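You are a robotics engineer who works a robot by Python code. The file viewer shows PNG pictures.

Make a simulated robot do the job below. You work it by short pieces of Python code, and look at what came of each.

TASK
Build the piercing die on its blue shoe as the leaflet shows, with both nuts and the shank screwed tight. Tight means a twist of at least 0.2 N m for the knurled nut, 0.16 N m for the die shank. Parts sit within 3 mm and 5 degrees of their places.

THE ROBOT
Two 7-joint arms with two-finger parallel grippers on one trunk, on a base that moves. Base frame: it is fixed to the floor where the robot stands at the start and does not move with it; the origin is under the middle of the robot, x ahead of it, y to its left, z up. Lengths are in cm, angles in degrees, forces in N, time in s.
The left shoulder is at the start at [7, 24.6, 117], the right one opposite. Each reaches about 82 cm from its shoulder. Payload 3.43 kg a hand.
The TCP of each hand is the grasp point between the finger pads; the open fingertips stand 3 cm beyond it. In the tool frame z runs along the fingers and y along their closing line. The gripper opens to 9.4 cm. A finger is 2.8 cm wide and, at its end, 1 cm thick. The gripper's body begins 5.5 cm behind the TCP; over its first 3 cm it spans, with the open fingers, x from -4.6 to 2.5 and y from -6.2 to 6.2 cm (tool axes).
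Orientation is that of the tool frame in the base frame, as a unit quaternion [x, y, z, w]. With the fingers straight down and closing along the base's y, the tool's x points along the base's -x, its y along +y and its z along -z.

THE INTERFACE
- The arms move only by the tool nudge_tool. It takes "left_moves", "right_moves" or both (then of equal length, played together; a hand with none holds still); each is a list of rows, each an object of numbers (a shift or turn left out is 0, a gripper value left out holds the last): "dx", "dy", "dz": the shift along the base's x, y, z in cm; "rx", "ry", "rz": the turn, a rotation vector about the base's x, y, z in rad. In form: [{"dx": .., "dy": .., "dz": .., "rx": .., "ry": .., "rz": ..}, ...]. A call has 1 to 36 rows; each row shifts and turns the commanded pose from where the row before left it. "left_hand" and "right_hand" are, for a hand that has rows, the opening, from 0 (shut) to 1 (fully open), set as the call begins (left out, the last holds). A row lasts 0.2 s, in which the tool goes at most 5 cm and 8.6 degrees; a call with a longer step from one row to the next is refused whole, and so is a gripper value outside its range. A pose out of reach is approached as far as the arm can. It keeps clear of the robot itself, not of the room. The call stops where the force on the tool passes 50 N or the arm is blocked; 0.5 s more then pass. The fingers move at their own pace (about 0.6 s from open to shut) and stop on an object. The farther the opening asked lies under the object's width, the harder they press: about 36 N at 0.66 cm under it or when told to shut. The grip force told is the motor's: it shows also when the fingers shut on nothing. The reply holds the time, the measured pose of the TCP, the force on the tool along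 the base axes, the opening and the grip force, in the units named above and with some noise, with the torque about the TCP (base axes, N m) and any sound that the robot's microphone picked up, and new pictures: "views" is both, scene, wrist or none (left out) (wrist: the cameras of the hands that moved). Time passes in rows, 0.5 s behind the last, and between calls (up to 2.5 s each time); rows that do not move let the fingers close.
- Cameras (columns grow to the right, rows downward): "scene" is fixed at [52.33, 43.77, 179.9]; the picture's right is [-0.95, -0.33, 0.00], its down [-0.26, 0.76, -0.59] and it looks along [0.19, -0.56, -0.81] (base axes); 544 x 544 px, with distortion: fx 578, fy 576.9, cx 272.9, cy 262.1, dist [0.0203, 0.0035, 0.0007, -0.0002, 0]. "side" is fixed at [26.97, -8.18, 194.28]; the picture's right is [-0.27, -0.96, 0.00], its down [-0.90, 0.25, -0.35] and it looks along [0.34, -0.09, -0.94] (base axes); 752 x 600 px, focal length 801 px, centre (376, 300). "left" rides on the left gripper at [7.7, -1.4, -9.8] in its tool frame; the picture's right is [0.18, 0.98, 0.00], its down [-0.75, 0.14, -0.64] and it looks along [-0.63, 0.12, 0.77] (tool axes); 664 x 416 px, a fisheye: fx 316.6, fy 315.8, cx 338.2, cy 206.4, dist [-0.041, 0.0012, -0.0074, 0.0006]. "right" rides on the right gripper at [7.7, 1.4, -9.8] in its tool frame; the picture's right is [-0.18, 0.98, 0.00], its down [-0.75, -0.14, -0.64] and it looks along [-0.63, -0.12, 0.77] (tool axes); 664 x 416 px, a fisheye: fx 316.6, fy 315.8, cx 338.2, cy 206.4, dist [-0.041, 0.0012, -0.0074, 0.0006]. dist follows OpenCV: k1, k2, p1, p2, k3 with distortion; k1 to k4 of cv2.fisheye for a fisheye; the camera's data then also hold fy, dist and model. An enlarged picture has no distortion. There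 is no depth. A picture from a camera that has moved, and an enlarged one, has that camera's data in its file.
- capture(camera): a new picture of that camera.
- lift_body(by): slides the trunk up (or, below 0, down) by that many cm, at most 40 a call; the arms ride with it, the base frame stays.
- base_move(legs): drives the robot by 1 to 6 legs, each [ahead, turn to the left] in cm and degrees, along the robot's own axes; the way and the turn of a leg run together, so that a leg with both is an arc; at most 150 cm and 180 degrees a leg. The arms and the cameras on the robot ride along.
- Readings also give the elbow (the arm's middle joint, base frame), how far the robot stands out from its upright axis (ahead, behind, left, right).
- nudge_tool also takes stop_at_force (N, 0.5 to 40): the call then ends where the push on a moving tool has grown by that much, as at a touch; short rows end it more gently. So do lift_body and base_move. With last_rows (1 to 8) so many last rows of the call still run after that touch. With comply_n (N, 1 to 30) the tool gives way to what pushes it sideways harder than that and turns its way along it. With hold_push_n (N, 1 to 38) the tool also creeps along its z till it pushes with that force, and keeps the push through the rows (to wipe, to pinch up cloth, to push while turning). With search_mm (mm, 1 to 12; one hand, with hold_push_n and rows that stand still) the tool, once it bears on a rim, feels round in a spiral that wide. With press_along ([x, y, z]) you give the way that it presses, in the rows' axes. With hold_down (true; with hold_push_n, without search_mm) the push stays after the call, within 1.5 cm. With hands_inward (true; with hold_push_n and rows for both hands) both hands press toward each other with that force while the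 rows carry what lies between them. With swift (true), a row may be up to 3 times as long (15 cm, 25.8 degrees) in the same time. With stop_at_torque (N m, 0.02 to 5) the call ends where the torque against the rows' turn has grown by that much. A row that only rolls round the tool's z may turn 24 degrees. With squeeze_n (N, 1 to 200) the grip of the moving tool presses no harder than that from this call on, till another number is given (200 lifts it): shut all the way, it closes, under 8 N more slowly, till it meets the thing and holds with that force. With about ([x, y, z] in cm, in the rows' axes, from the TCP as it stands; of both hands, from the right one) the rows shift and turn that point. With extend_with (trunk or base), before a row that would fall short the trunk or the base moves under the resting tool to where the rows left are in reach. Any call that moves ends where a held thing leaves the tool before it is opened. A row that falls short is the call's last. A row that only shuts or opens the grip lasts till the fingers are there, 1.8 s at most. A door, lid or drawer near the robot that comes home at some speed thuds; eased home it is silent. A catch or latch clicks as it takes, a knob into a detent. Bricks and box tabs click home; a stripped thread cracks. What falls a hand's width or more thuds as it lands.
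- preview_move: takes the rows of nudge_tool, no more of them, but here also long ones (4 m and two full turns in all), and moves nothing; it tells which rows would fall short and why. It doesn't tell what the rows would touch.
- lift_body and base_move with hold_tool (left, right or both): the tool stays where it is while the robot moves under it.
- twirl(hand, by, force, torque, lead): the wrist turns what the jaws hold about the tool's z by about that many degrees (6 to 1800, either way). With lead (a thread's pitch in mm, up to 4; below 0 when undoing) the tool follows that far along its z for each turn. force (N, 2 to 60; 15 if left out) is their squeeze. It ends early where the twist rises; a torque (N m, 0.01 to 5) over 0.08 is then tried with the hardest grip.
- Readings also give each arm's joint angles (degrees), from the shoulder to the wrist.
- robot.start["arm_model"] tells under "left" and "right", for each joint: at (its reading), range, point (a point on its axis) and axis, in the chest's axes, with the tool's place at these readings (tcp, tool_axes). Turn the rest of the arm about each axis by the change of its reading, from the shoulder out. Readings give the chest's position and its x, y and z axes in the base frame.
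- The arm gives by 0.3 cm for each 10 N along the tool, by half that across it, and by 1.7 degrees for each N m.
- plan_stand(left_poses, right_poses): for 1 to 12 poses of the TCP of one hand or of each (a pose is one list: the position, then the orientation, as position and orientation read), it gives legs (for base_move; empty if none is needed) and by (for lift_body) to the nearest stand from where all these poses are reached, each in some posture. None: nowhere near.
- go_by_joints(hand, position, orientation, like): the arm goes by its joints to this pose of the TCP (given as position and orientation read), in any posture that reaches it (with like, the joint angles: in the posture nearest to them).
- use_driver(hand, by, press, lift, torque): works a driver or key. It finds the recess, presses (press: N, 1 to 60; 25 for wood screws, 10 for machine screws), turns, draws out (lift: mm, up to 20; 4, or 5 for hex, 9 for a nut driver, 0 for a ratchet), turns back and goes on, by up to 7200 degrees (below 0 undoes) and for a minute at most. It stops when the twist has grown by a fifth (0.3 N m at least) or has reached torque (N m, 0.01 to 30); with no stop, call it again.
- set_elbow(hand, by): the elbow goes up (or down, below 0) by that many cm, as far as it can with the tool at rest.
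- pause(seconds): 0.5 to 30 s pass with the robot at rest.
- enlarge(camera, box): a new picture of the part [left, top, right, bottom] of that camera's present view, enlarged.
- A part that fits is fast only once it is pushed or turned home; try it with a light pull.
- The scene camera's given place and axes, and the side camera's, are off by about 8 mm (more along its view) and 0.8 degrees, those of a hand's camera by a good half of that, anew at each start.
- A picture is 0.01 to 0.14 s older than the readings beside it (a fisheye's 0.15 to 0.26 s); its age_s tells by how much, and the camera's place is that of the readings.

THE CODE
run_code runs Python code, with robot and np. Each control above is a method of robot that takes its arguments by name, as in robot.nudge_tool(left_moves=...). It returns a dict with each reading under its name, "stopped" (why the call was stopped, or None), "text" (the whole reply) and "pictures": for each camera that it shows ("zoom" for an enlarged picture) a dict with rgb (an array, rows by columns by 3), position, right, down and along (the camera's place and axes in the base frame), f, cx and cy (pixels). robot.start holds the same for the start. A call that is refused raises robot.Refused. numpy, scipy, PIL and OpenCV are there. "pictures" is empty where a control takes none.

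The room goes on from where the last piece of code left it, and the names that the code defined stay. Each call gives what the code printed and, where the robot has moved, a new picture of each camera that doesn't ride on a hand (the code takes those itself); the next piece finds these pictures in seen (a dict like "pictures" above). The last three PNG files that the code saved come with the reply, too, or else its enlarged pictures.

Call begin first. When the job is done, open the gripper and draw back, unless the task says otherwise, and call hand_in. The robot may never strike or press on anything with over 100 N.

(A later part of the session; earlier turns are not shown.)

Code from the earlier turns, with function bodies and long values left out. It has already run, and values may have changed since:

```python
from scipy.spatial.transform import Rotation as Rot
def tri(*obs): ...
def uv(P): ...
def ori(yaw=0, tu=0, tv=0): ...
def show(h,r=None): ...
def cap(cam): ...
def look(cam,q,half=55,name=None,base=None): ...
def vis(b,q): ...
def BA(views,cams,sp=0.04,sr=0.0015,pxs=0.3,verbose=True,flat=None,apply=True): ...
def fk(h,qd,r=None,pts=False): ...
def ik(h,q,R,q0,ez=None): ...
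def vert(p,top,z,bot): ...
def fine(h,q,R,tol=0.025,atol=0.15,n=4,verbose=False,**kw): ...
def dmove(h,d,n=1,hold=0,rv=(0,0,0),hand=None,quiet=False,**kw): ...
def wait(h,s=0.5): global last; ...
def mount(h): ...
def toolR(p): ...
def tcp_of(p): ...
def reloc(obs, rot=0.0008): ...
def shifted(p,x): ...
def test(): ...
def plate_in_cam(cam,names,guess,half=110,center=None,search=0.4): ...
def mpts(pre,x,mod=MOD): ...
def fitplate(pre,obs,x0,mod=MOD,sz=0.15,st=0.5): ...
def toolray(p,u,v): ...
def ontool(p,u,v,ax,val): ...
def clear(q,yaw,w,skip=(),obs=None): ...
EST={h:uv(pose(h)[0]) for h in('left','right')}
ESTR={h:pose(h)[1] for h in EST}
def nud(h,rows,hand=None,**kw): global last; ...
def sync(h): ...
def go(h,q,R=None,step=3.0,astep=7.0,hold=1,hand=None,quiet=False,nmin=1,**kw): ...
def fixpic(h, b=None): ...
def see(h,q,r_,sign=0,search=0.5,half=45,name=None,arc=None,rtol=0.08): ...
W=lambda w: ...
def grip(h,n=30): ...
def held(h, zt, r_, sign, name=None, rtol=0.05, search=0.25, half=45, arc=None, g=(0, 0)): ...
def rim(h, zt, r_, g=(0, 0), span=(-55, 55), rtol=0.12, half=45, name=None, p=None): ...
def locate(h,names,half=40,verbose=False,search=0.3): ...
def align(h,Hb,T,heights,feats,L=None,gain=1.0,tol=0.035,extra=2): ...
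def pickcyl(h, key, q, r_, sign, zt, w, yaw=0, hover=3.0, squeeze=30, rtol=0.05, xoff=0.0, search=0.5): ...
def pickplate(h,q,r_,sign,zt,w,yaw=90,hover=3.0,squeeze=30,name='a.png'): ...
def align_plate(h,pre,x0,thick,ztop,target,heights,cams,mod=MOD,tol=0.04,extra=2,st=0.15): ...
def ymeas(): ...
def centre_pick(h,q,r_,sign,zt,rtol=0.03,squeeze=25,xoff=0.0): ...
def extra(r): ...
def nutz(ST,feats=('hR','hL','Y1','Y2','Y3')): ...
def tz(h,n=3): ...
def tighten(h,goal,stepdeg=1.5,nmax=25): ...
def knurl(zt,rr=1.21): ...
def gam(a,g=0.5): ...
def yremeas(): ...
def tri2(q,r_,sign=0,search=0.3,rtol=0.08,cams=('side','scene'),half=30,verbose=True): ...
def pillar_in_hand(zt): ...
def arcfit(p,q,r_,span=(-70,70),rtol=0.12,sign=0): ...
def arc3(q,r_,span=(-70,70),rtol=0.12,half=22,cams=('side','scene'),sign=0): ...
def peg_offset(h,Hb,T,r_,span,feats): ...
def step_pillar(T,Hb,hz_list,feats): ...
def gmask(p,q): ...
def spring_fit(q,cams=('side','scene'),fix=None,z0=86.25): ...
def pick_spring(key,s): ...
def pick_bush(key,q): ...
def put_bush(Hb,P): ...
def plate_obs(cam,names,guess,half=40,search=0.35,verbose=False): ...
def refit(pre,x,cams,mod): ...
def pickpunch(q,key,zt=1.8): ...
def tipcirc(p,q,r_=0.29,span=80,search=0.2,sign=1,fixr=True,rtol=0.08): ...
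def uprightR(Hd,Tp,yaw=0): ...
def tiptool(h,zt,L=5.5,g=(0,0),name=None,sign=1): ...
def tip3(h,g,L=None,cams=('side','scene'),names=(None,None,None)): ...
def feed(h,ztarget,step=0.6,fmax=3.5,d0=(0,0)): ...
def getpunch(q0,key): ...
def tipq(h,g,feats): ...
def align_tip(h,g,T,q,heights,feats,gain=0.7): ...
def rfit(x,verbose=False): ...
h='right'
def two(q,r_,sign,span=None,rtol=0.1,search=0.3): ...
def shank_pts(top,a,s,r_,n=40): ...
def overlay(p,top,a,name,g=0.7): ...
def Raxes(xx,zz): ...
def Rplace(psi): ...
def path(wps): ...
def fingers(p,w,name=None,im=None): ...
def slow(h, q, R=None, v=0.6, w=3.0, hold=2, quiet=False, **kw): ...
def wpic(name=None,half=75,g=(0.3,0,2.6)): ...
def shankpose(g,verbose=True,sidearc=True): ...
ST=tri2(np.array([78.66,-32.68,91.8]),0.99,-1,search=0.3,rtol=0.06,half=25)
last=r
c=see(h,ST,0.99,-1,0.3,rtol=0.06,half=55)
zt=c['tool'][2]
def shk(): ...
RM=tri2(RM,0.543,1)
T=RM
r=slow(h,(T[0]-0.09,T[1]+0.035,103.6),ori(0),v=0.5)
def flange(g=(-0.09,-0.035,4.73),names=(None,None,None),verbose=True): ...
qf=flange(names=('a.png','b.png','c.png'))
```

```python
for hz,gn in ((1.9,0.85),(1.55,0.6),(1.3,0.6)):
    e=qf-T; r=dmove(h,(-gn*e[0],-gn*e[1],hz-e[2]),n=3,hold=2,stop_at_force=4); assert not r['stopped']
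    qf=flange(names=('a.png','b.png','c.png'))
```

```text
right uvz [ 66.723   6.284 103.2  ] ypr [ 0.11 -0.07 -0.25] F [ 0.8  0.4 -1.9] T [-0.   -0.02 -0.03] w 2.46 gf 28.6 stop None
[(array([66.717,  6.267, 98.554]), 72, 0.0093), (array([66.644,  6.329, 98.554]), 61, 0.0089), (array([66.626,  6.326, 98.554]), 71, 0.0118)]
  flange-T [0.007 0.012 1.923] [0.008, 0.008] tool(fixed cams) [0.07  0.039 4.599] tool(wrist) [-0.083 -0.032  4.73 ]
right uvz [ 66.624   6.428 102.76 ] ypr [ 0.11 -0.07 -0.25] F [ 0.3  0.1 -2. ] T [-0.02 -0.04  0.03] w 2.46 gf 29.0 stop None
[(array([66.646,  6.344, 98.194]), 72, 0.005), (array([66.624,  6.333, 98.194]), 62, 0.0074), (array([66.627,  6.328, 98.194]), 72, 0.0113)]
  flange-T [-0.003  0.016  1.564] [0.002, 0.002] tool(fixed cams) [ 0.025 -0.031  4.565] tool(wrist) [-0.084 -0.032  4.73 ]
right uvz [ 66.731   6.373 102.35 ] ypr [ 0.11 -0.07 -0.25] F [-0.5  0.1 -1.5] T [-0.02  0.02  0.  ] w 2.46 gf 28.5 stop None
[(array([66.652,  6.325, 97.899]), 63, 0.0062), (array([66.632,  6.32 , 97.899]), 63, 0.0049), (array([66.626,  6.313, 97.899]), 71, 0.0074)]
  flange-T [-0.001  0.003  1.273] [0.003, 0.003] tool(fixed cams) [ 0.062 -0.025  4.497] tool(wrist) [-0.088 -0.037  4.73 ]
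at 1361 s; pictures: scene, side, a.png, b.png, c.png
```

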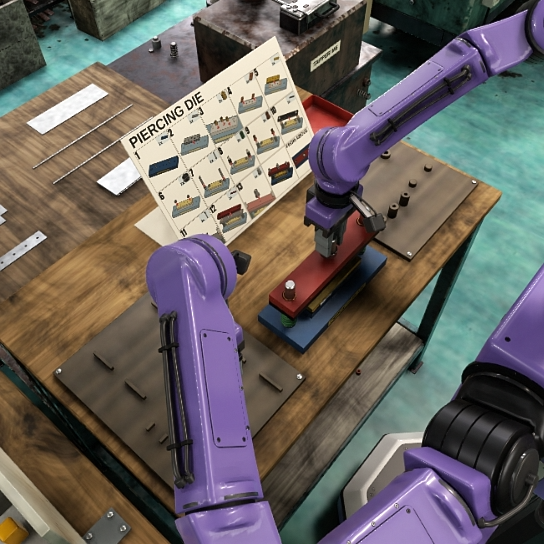

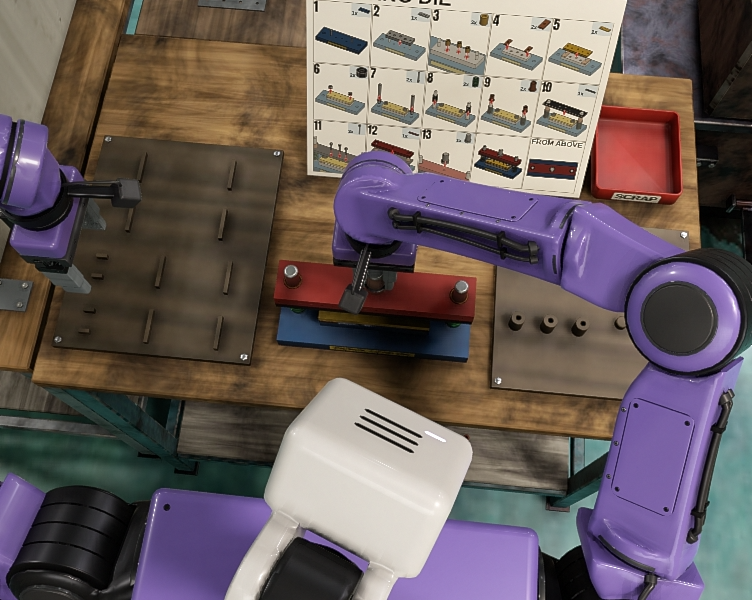

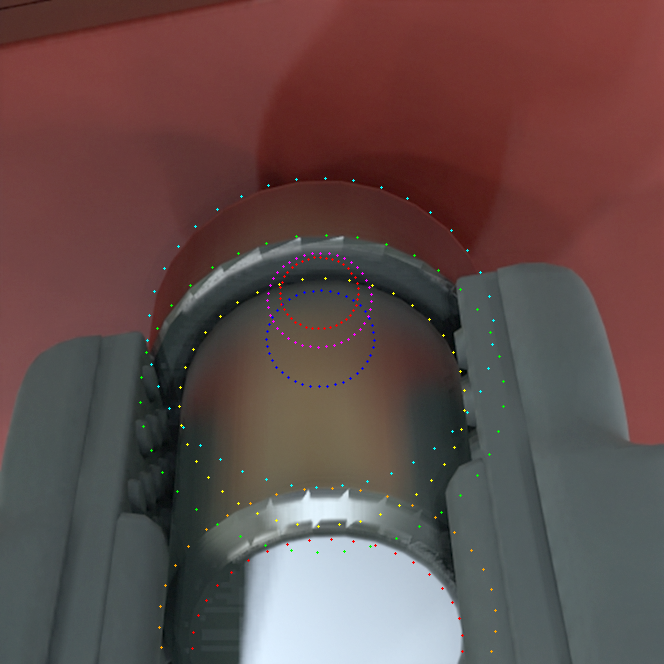

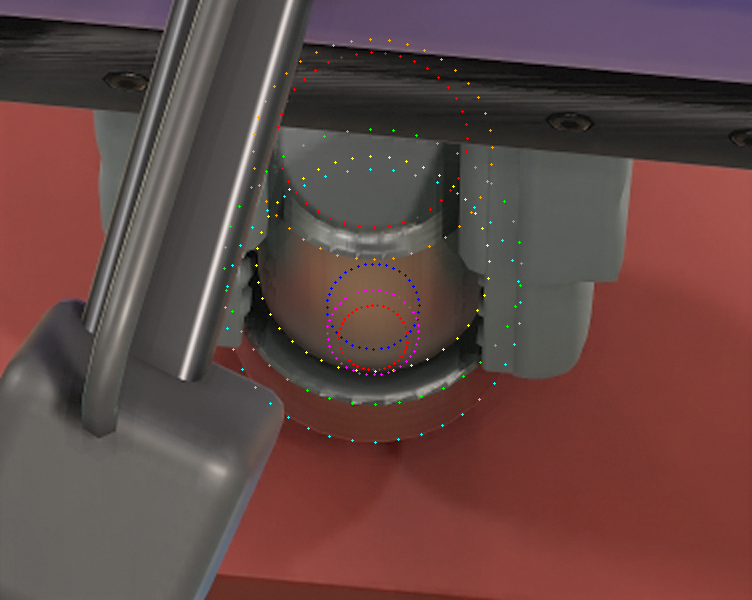

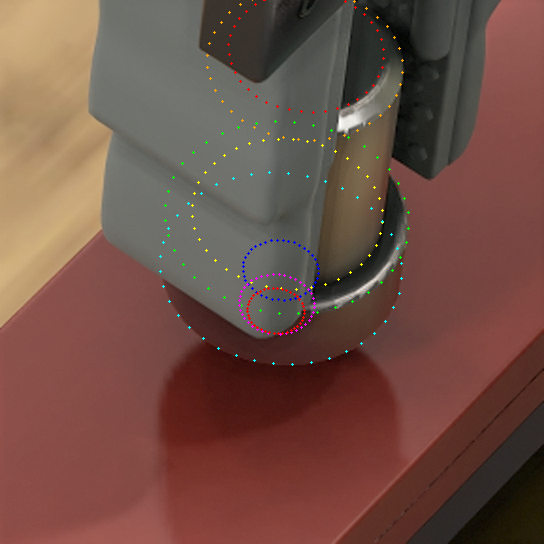

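```python
for i in range(9):
    r=dmove(h,(0.02*(i==0),0,-0.13),n=2,hold=2,stop_at_force=5)
    if r['stopped'] or r['right_contact_force'][2]>1.0: break
qf=flange(names=('a.png','b.png','c.png')); Hs=shk()
```

```text
right uvz [ 66.641   6.274 102.48 ] ypr [ 0.11 -0.07 -0.25] F [-0.6  0.1 -2.1] T [0.   0.   0.02] w 2.46 gf 28.9 stop None
right uvz [ 66.697   6.435 102.31 ] ypr [ 0.11 -0.07 -0.25] F [ 0.9  0.  -2.4] T [ 0.02 -0.    0.01] w 2.46 gf 28.9 stop None
right uvz [ 66.579   6.325 102.15 ] ypr [ 0.11 -0.07 -0.25] F [-0.5  0.  -1.6] T [0.02 0.01 0.03] w 2.46 gf 29.0 stop None
right uvz [ 66.681   6.364 102.03 ] ypr [ 0.11 -0.07 -0.25] F [-0.4  0.7 -2.2] T [ 0.01 -0.01  0.01] w 2.46 gf 28.8 stop None
right uvz [ 66.56    6.457 101.96 ] ypr [ 0.11 -0.09 -0.13] F [ 0.2 -1.9  0.3] T [0.   0.05 0.04] w 2.46 gf 28.5 stop None
right uvz [ 66.56    6.457 101.96 ] ypr [ 0.11 -0.09 -0.13] F [-0.2 -1.7  3. ] T [-0.03  0.04 -0.01] w 2.46 gf 29.0 stop None
[(array([66.546,  6.378, 97.314]), 66, 0.0031), (array([66.617,  6.334, 97.314]), 62, 0.0024), (array([66.618,  6.329, 97.314]), 72, 0.004)]
  flange-T [-0.011  0.017  0.684] [0.001, 0.001] tool(fixed cams) [-0.052 -0.066  4.556] tool(wrist) [-0.074 -0.035  4.73 ]
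   held [-0.081 -0.076  0.184] r 1.016 n 57 res 0.0082
at 1367 s; pictures: scene, side, a.png, b.png, c.png
```

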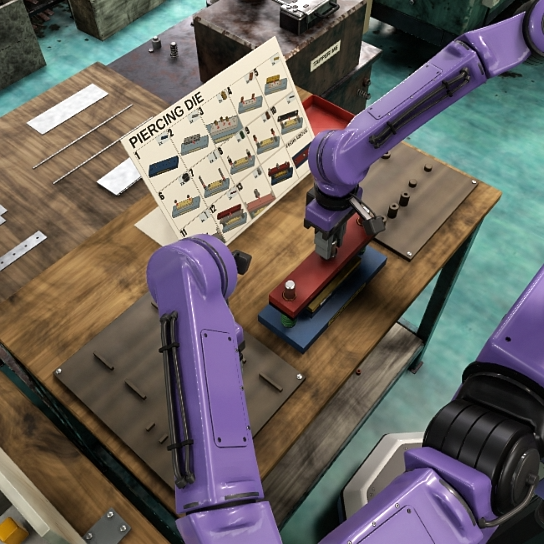

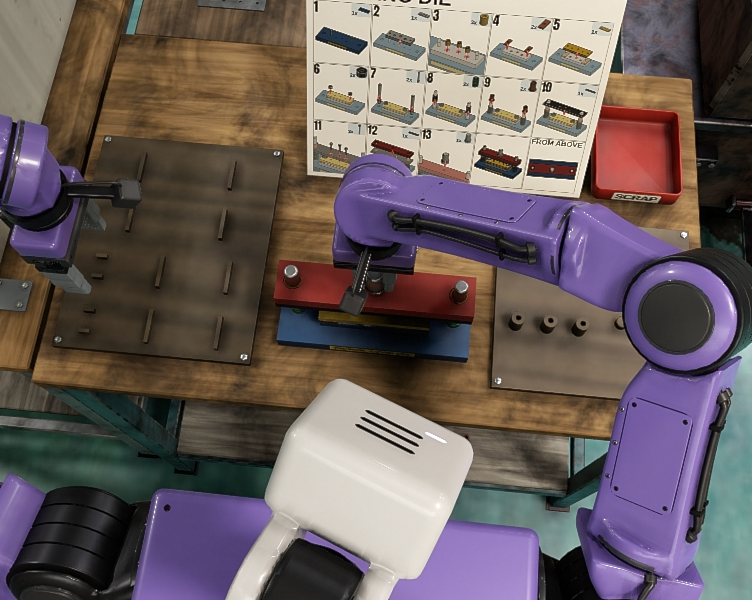

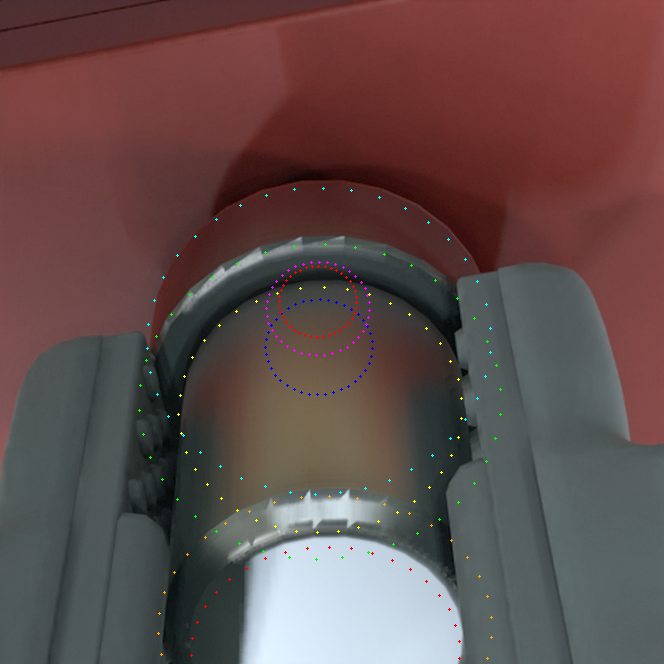

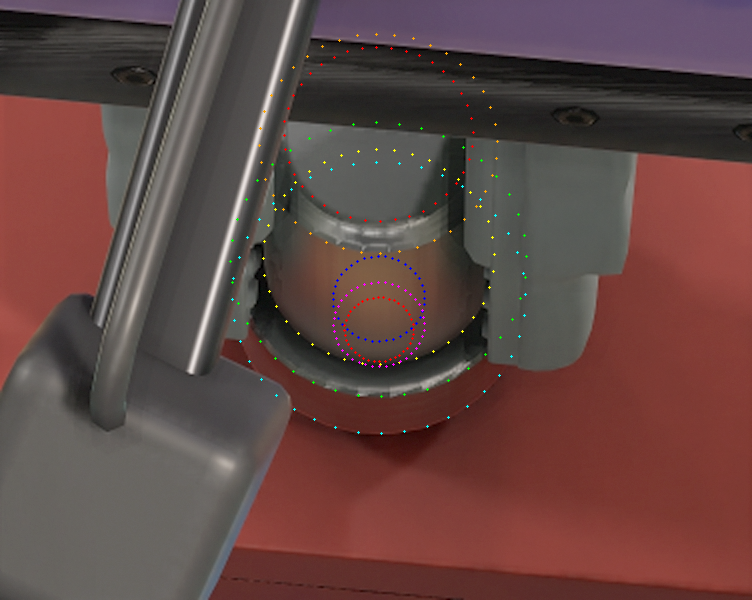

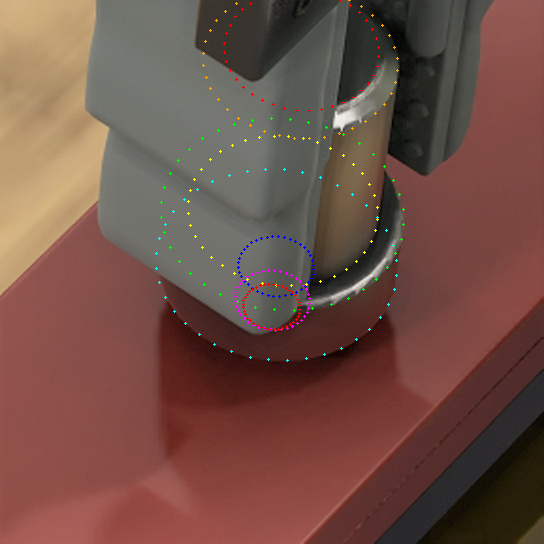

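```python
def turn(deg,dz=0,step=6,**kw):
    n=int(np.ceil(abs(deg)/step)); off=np.array([-0.08,-0.035,0])
    R0=ESTR[h]; rows=[]
    for i in range(n):
        Ra=Rot.from_rotvec([0,0,np.radians(deg*i/n)])*R0; Rb=Rot.from_rotvec([0,0,np.radians(deg*(i+1)/n)])*R0
        d=Ra.apply(off)-Rb.apply(off); rows.append(dict(dx=d[0],dy=d[1],dz=dz/n,rz=np.radians(deg/n)))
    r=nud(h,rows+[{}]*2,None,**kw); show(h); return r
dmove(h,(0.0,-0.02,0.17),n=2,hold=2)
r=turn(60); r=turn(60); print(last['right_joint angles'])
qq=EST[h].copy()
```

```text
right uvz [ 66.56    6.457 101.96 ] ypr [ 0.11 -0.09 -0.13] F [ 1.1 -0.4 -0.6] T [0.   0.1  0.05] w 2.46 gf 28.3 stop None
right uvz [ 66.558   6.488 101.97 ] ypr [59.37  0.25  0.06] F [-0.8  3.   0.7] T [ 0.05  0.02 -0.49] w 2.46 gf 28.6 stop None
right uvz [ 66.567   6.245 101.97 ] ypr [119.64  -0.03   0.25] F [-3.   0.1 -0.9] T [ 0.    0.02 -0.23] w 2.46 gf 28.8 stop None
[108.5, 18.6, 77.4, 98.4, -43.4, -97.7, -13.7]
at 1373 s; pictures: scene, side
```

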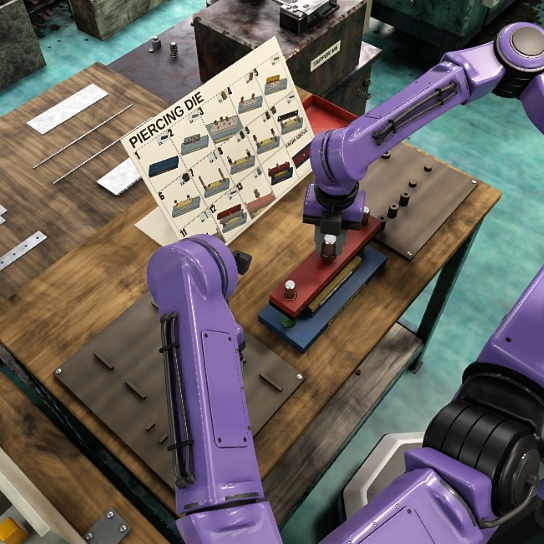

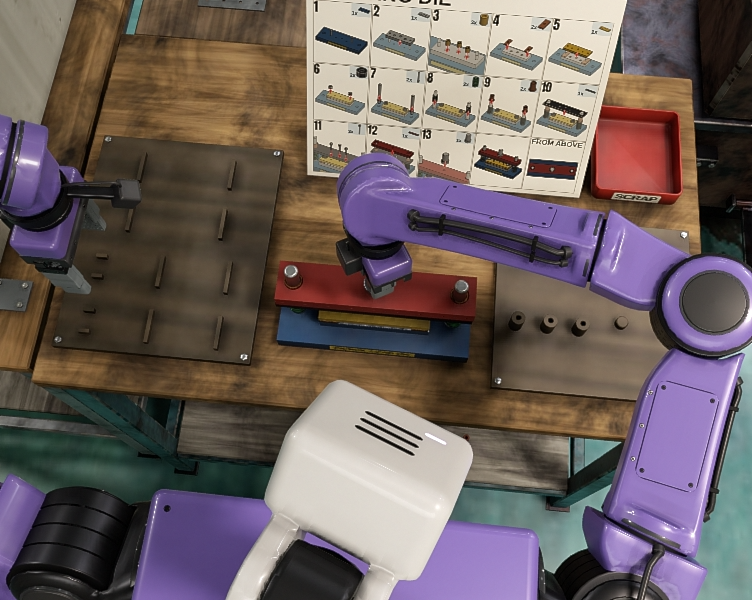

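```python
look('side',T+[0,0,2.5],28,'a.png'); look('scene',T+[0,0,2.5],22,'b.png'); wpic('c.png',half=70,g=(0,0,2.5))
Hs=shk()
for i in range(4): r=turn(-5,step=2.5)
```

```text
held [ 0.231 -0.044  0.184] r 1.004 n 44 res 0.0117
right uvz [ 66.611   6.241 101.97 ] ypr [115.41  -0.02   0.26] F [-2.3  1.2  0. ] T [ 0.   -0.01  0.06] w 2.41 gf 27.9 stop None
right uvz [ 66.602   6.237 101.97 ] ypr [110.23   0.09   0.21] F [-3.1 -0.6 -0.3] T [0.02 0.02 0.04] w 2.41 gf 28.4 stop None
right uvz [ 66.602   6.237 101.96 ] ypr [105.04   0.05   0.1 ] F [-3.6 -0.7  0.9] T [ 0.02 -0.02  0.06] w 2.41 gf 28.7 stop None
right uvz [ 66.602   6.237 101.96 ] ypr [100.49   0.17   0.3 ] F [-4.   0.2  1.2] T [-0.01  0.06  0.03] w 2.41 gf 29.1 stop None
at 1377 s; pictures: scene, side, a.png, b.png, c.png
```

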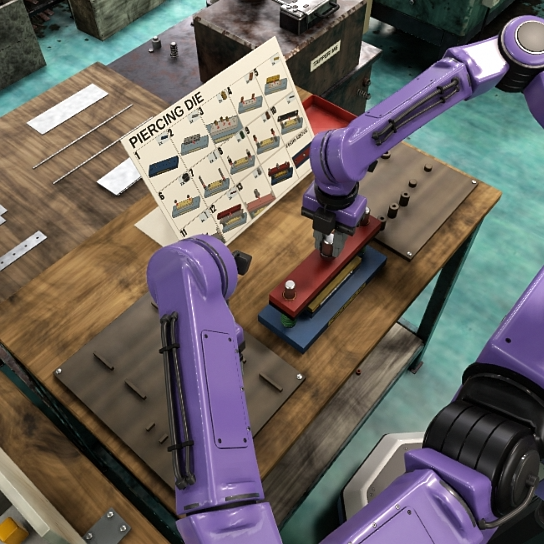

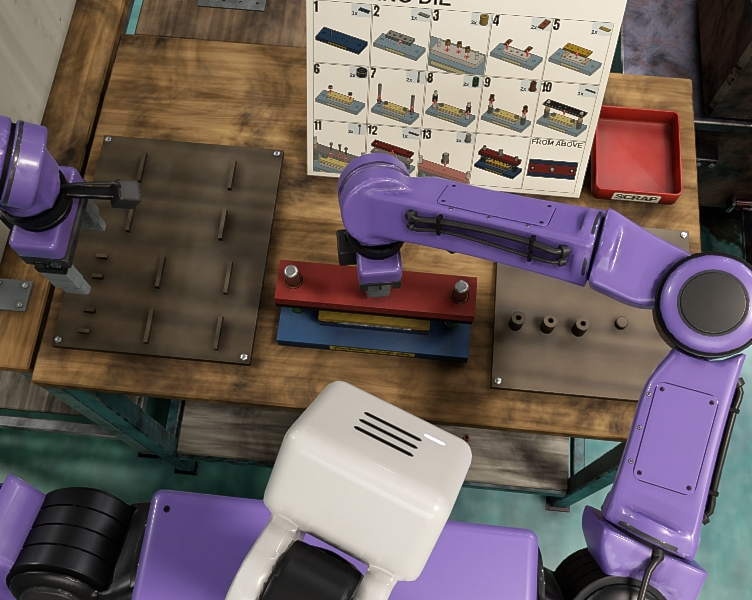

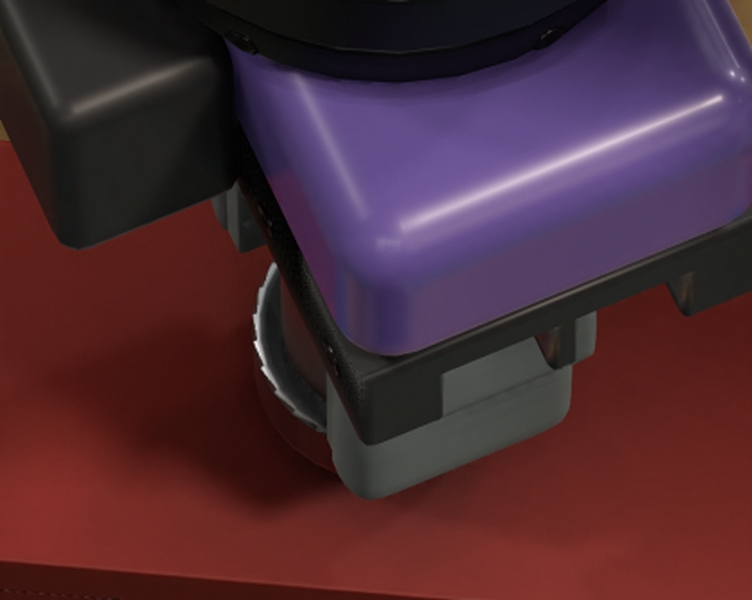

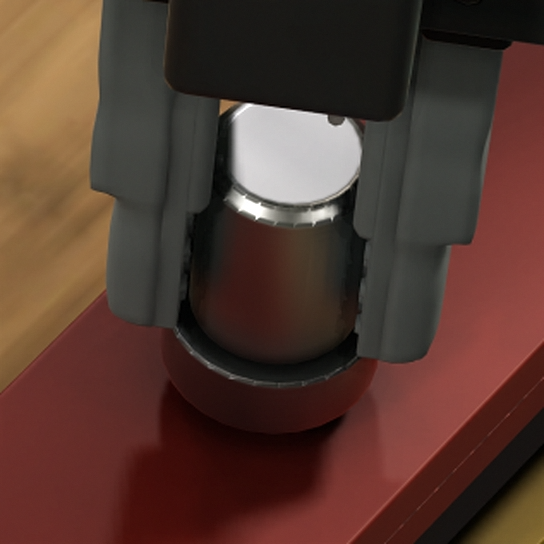

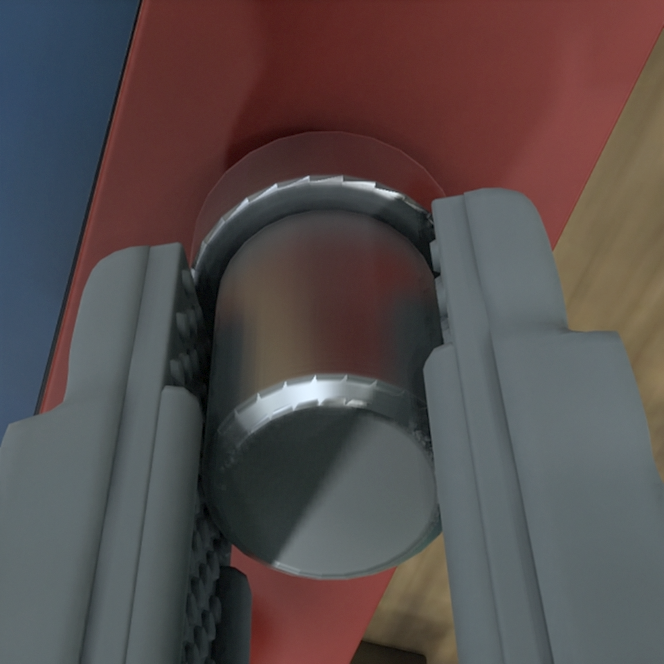

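```python
def turn0(deg,dz=0,step=6,**kw):
    n=int(np.ceil(abs(deg)/step)); r=nud(h,[dict(dz=dz/n,rz=np.radians(deg/n))]*n+[{}]*2,None,**kw); show(h); return r
nud(h,[dict(dx=-0.05,dy=0.02),{}]); show(h); print(EST[h])
for i in range(4):
    r=turn0(-30,dz=-0.0125,stop_at_torque=0.2)
    if r['stopped']: break
qf=flange(g=(0,-0.035,4.6),names=('a.png','b.png','c.png')); Hs=shk()
```

```text
right uvz [ 66.593   6.233 101.96 ] ypr [100.17  -0.04   0.16] F [-2.8 -0.7  2.1] T [-0.03  0.01  0.01] w 2.41 gf 28.4 stop None
[ 66.566   6.289 101.974]
right uvz [ 66.557   6.241 101.95 ] ypr [69.97  0.08  0.08] F [-1.  -0.5  0.7] T [-0.01 -0.01  0.04] w 2.41 gf 29.0 stop None
right uvz [ 66.55   6.26 101.94] ypr [39.96  0.14  0.22] F [-4.1 -1.6  0.2] T [-0.05 -0.01  0.04] w 2.41 gf 28.9 stop None
right uvz [ 66.524   6.271 101.92 ] ypr [10.06  0.11  0.03] F [-2.2  0.3  1.1] T [-0.18  0.18  0.03] w 2.41 gf 28.4 stop None
right uvz [ 66.568   6.159 101.98 ] ypr [-19.76  -0.     0.11] F [-2.   0.8  0.1] T [ 0.04 -0.04  0.03] w 2.41 gf 28.2 stop None
[(array([66.624,  6.17 , 97.262]), 70, 0.003), (array([66.65 ,  6.225, 97.262]), 56, 0.0025), (array([66.653,  6.226, 97.262]), 72, 0.0029)]
  flange-T [ 0.027 -0.091  0.624] [0.002, 0.002] tool(fixed cams) [-0.116  0.04   4.659] tool(wrist) [-0.077 -0.017  4.6  ]
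   held [-0.167 -0.028  0.184] r 0.988 n 63 res 0.0042
at 1383 s; pictures: scene, side, a.png, b.png, c.png
```

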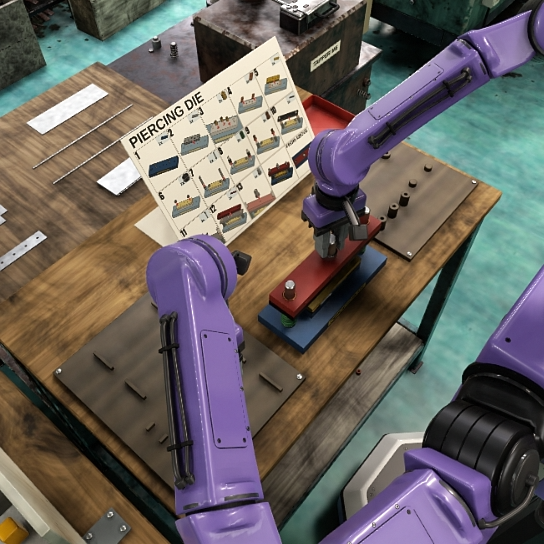

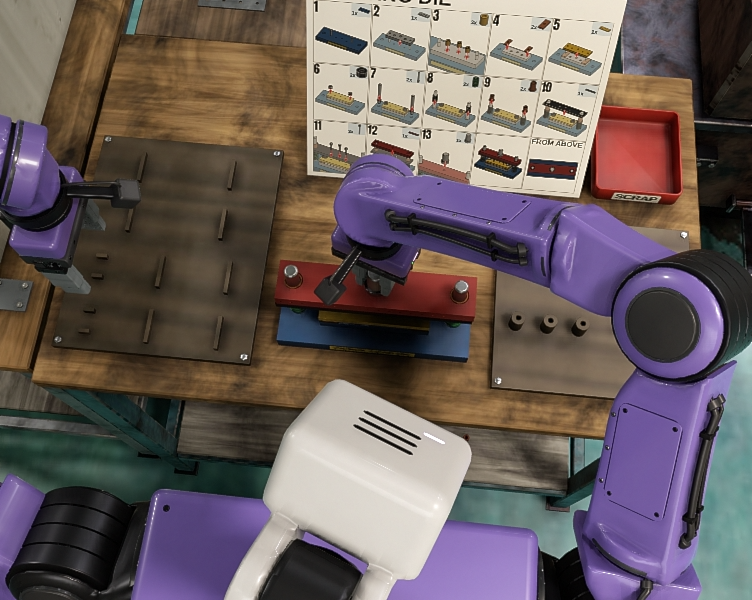

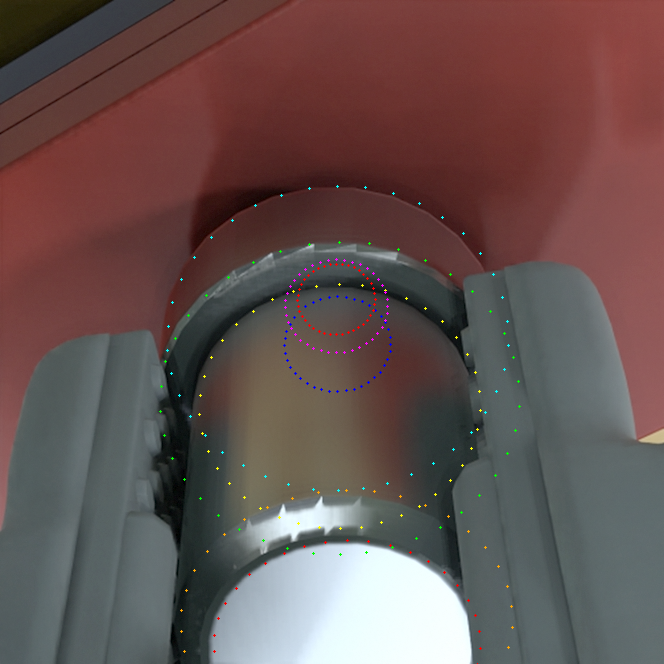

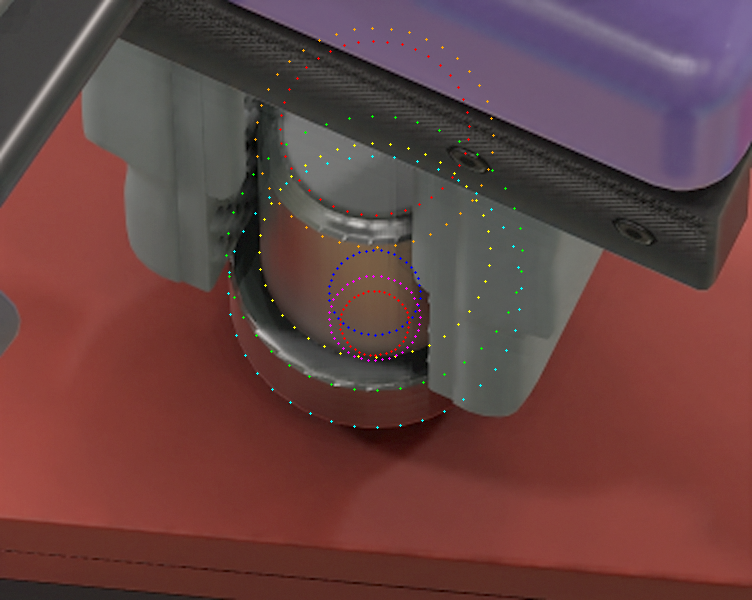

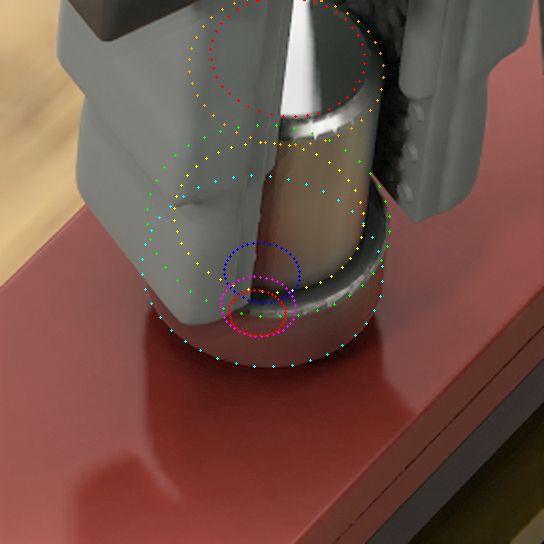

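```python
nud(h,[{}]*4,hand=W(3.3)); show(h); sync(h)
qf=flange(g=(0,-0.035,4.6))
go(h,(66.60,6.30,102.2),ori(0),hold=2)
c=see(h,qf+[0,0,4.5],0.99,-1,0.3,rtol=0.06,half=55)
r=robot.twirl(hand=h,by=720,force=15,torque=0.25,lead=1.5); last=r; extra(r); sync(h); show(h); print(last['right_joint angles'])
```

```text
right uvz [ 66.67    6.145 101.87 ] ypr [-19.91  -0.12   0.11] F [0.6 0.1 0. ] T [-0.01 -0.   -0.02] w 3.31 gf 0.1 stop None
[(array([66.567,  6.196, 97.27 ]), 70, 0.0033), (array([66.632,  6.227, 97.27 ]), 61, 0.003), (array([66.634,  6.228, 97.27 ]), 58, 0.0022)]
  flange-T [ 0.008 -0.089  0.632] [0.001, 0.001] tool(fixed cams) [-0.015  0.043  4.626] tool(wrist) [ 0.05  -0.006  4.6  ]
right uvz [ 66.511   6.416 102.17 ] ypr [-0.23  0.15 -0.2 ] F [-0.7  0.1 -0.4] T [0.   0.   0.01] w 3.31 gf 0.1 stop None
   seen [ 66.559   6.197 101.768] r 0.976 n 72 res 0.0021 rel [ 0.05  -0.187 -0.4  ] tool [-0.051 -0.188  0.4  ]
  >> fingers rolled: 720.0
  >> strokes: 6
right uvz [ 66.631   6.495 101.7  ] ypr [-0.23 -0.1   0.56] F [0.7 0.3 0.5] T [ 0.01 -0.01  0.01] w 3.87 gf 0.0 stop None
[137.1, 3.0, 47.3, 97.9, -19.0, -68.5, 78.2]
at 1438 s; pictures: scene, side, 3058_zoom.png, 3060_zoom.png, 3063_zoom.png
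```

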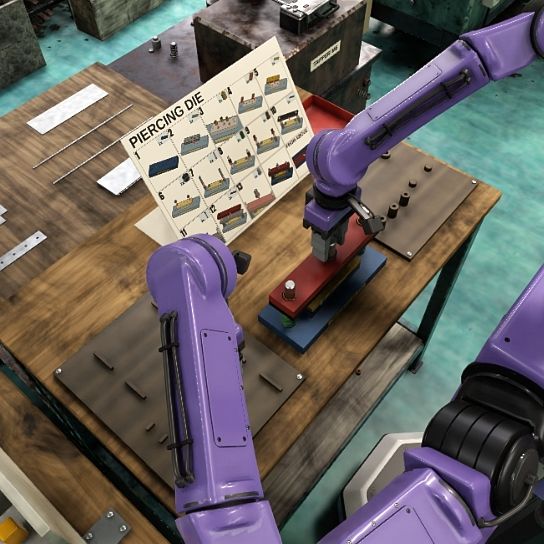

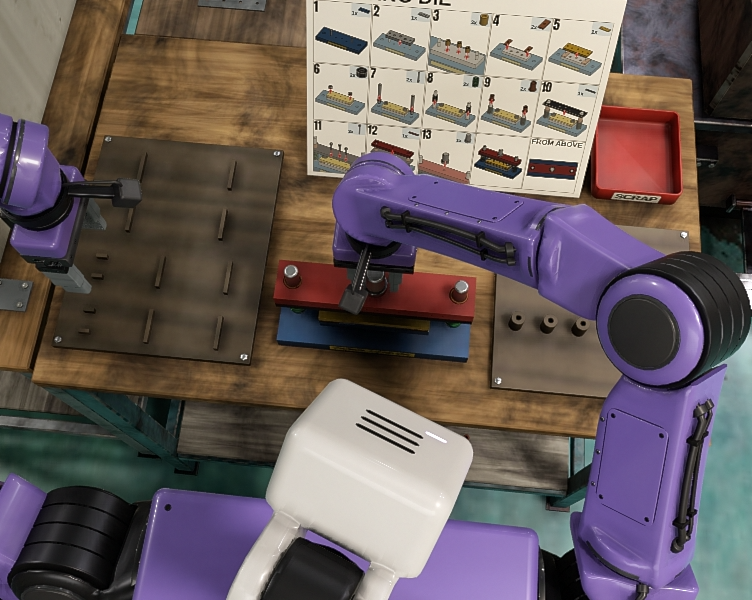

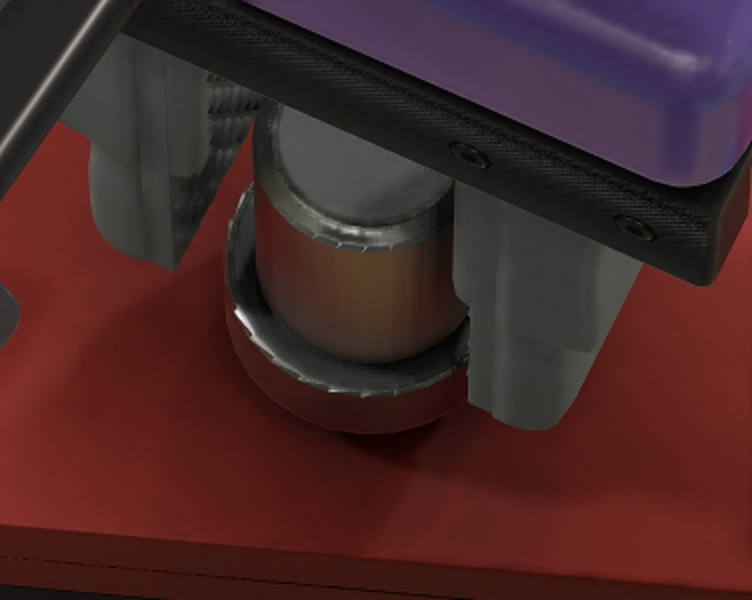

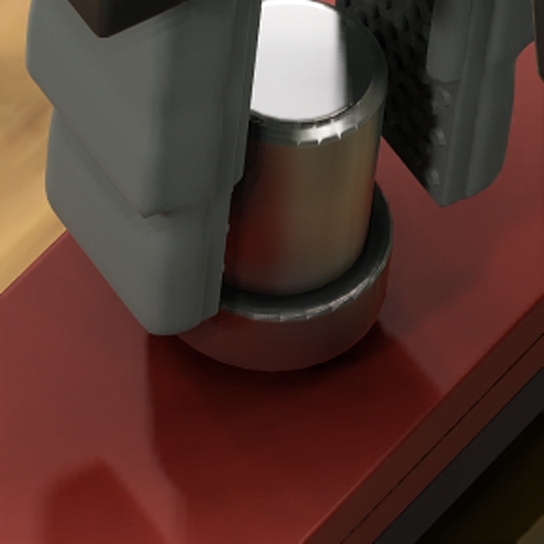

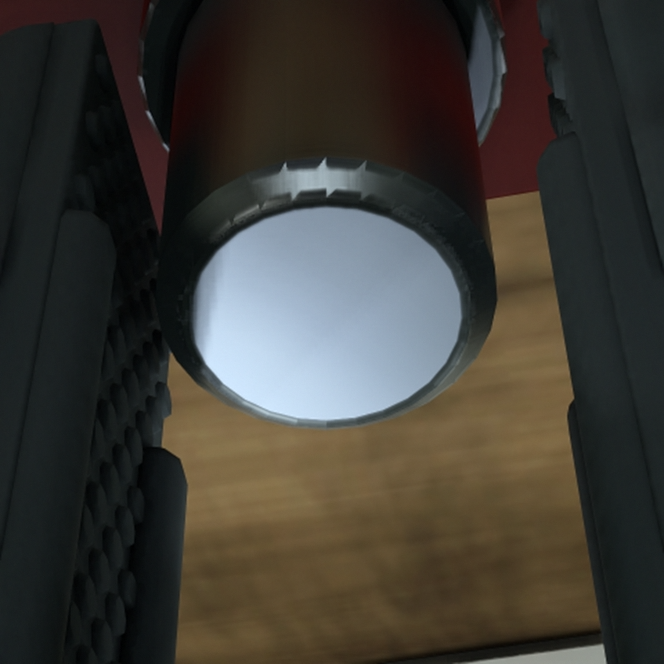

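```python
qf=flange(g=(0,-0.1,4.7),names=('a.png','b.png','c.png'))
c=see(h,qf+[0,0,4.5],0.99,-1,0.3,rtol=0.06,half=55)
```

```text
[(array([66.568,  6.472, 96.966]), 72, 0.0031), (array([66.633,  6.35 , 96.966]), 60, 0.0036), (array([66.636,  6.352, 96.966]), 44, 0.0024)]
  flange-T [0.011 0.033 0.325] [0.002, 0.002] tool(fixed cams) [-0.023 -0.099  4.76 ] tool(wrist) [0.076 0.027 4.7  ]
   seen [ 66.576   6.474 101.462] r 0.975 n 69 res 0.0021 rel [-0.093  0.017 -0.26 ] tool [0.09  0.017 0.261]
at 1438 s; pictures: a.png, b.png, c.png
```

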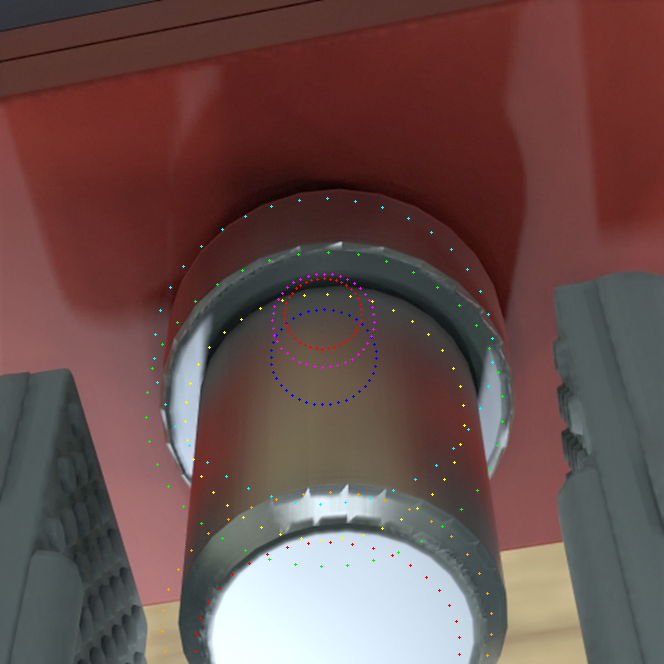

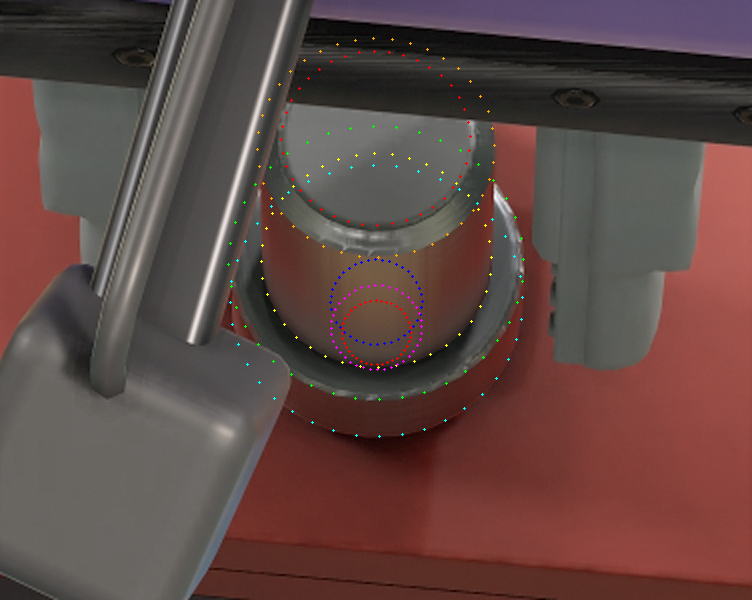

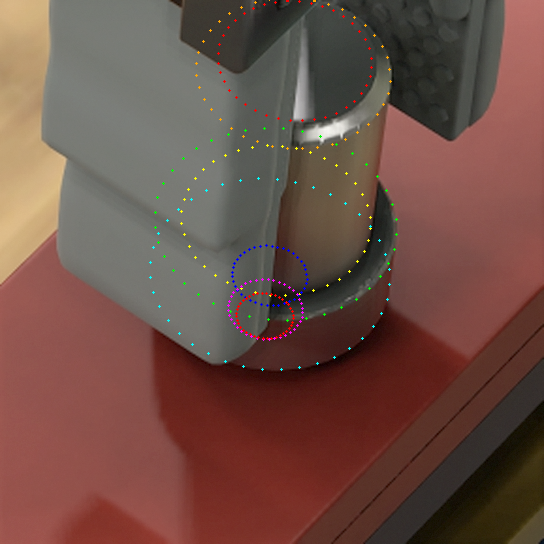

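```python
go(h,(66.62,6.33,101.85),ori(0),hold=2)
r=robot.twirl(hand=h,by=720,force=15,torque=0.25,lead=1.5); last=r; extra(r); sync(h); show(h); print(last['right_joint angles'],uv(last['right_elbow']))
```

```text
right uvz [ 66.666   6.348 101.87 ] ypr [ 0.33  0.04 -0.23] F [-0.2  0.8  1.1] T [-0.03  0.01  0.  ] w 3.87 gf 0.1 stop None
  >> fingers rolled: 574.0
  >> strokes: 7
  >> stopped: the twist at the wrist rose to the torque asked for
right uvz [ 66.576   6.388 101.56 ] ypr [121.18  -0.36   0.  ] F [-0.   0.3 -0.2] T [-0.    0.01  0.01] w 3.8 gf 0.0 stop the twist at the wrist rose to the torque asked for
[100.7, 19.3, 85.4, 98.6, -46.7, -106.5, -9.1] [ 56.749 -25.88  121.49 ]
at 1501 s; pictures: scene, side
```

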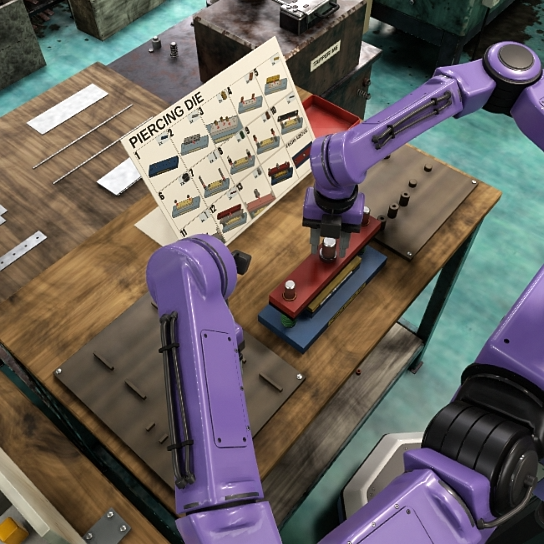

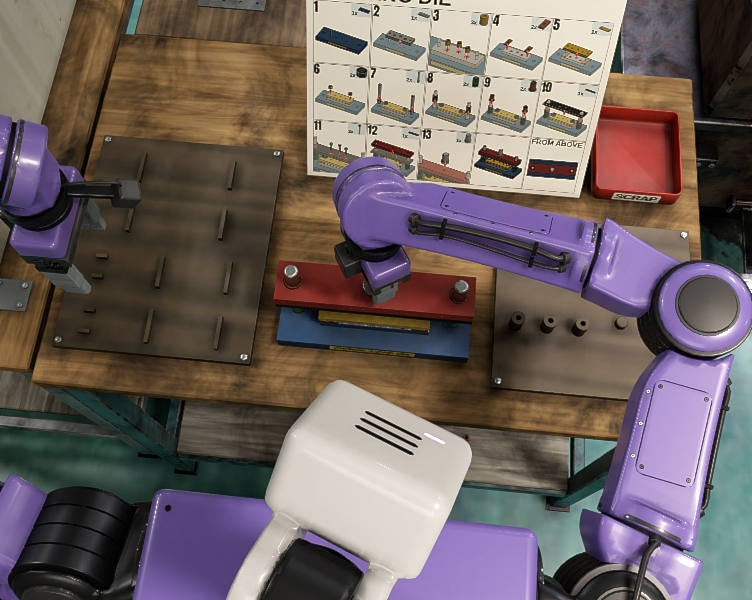

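```python
go(h,(66.61,6.33,101.55),ori(60),hold=2)
c=see(h,np.array([66.62,6.33,101.22]),0.99,-1,0.3,rtol=0.06,half=55)
if np.linalg.norm(c['rel'][:2])>0.1: dmove(h,(0.6*c['rel'][0],0.6*c['rel'][1],0),hold=2)
grip(h,200); wpic('a.png',half=55,g=(0,0,1))
t=tighten(h,0.25,1.5,14); wpic('b.png',half=55,g=(0,0,1))
```

```text
right uvz [ 66.542   6.364 101.6  ] ypr [59.99 -0.34 -0.14] F [0.  0.2 0.1] T [ 0.01 -0.05  0.01] w 3.8 gf 0.2 stop None
   seen [ 66.605   6.47  101.22 ] r 1.02 n 68 res 0.0059 rel [ 0.082  0.174 -0.33 ] tool [-0.193  0.018  0.329]
right uvz [ 66.63    6.441 101.67 ] ypr [59.99 -0.34 -0.14] F [-0.8 -0.4  0.1] T [ 0.01  0.03 -0.03] w 3.8 gf 0.1 stop None
right uvz [ 66.671   6.446 101.5  ] ypr [59.99 -0.26 -0.22] F [-1.6  0.2 -0.3] T [0.06 0.   0.  ] w 2.41 gf 35.9 stop None
rest -0.017
0 59.12 0.295 [-0.9, 2.7, -0.9] 2.41
at 1507 s; pictures: scene, side, a.png, b.png
```

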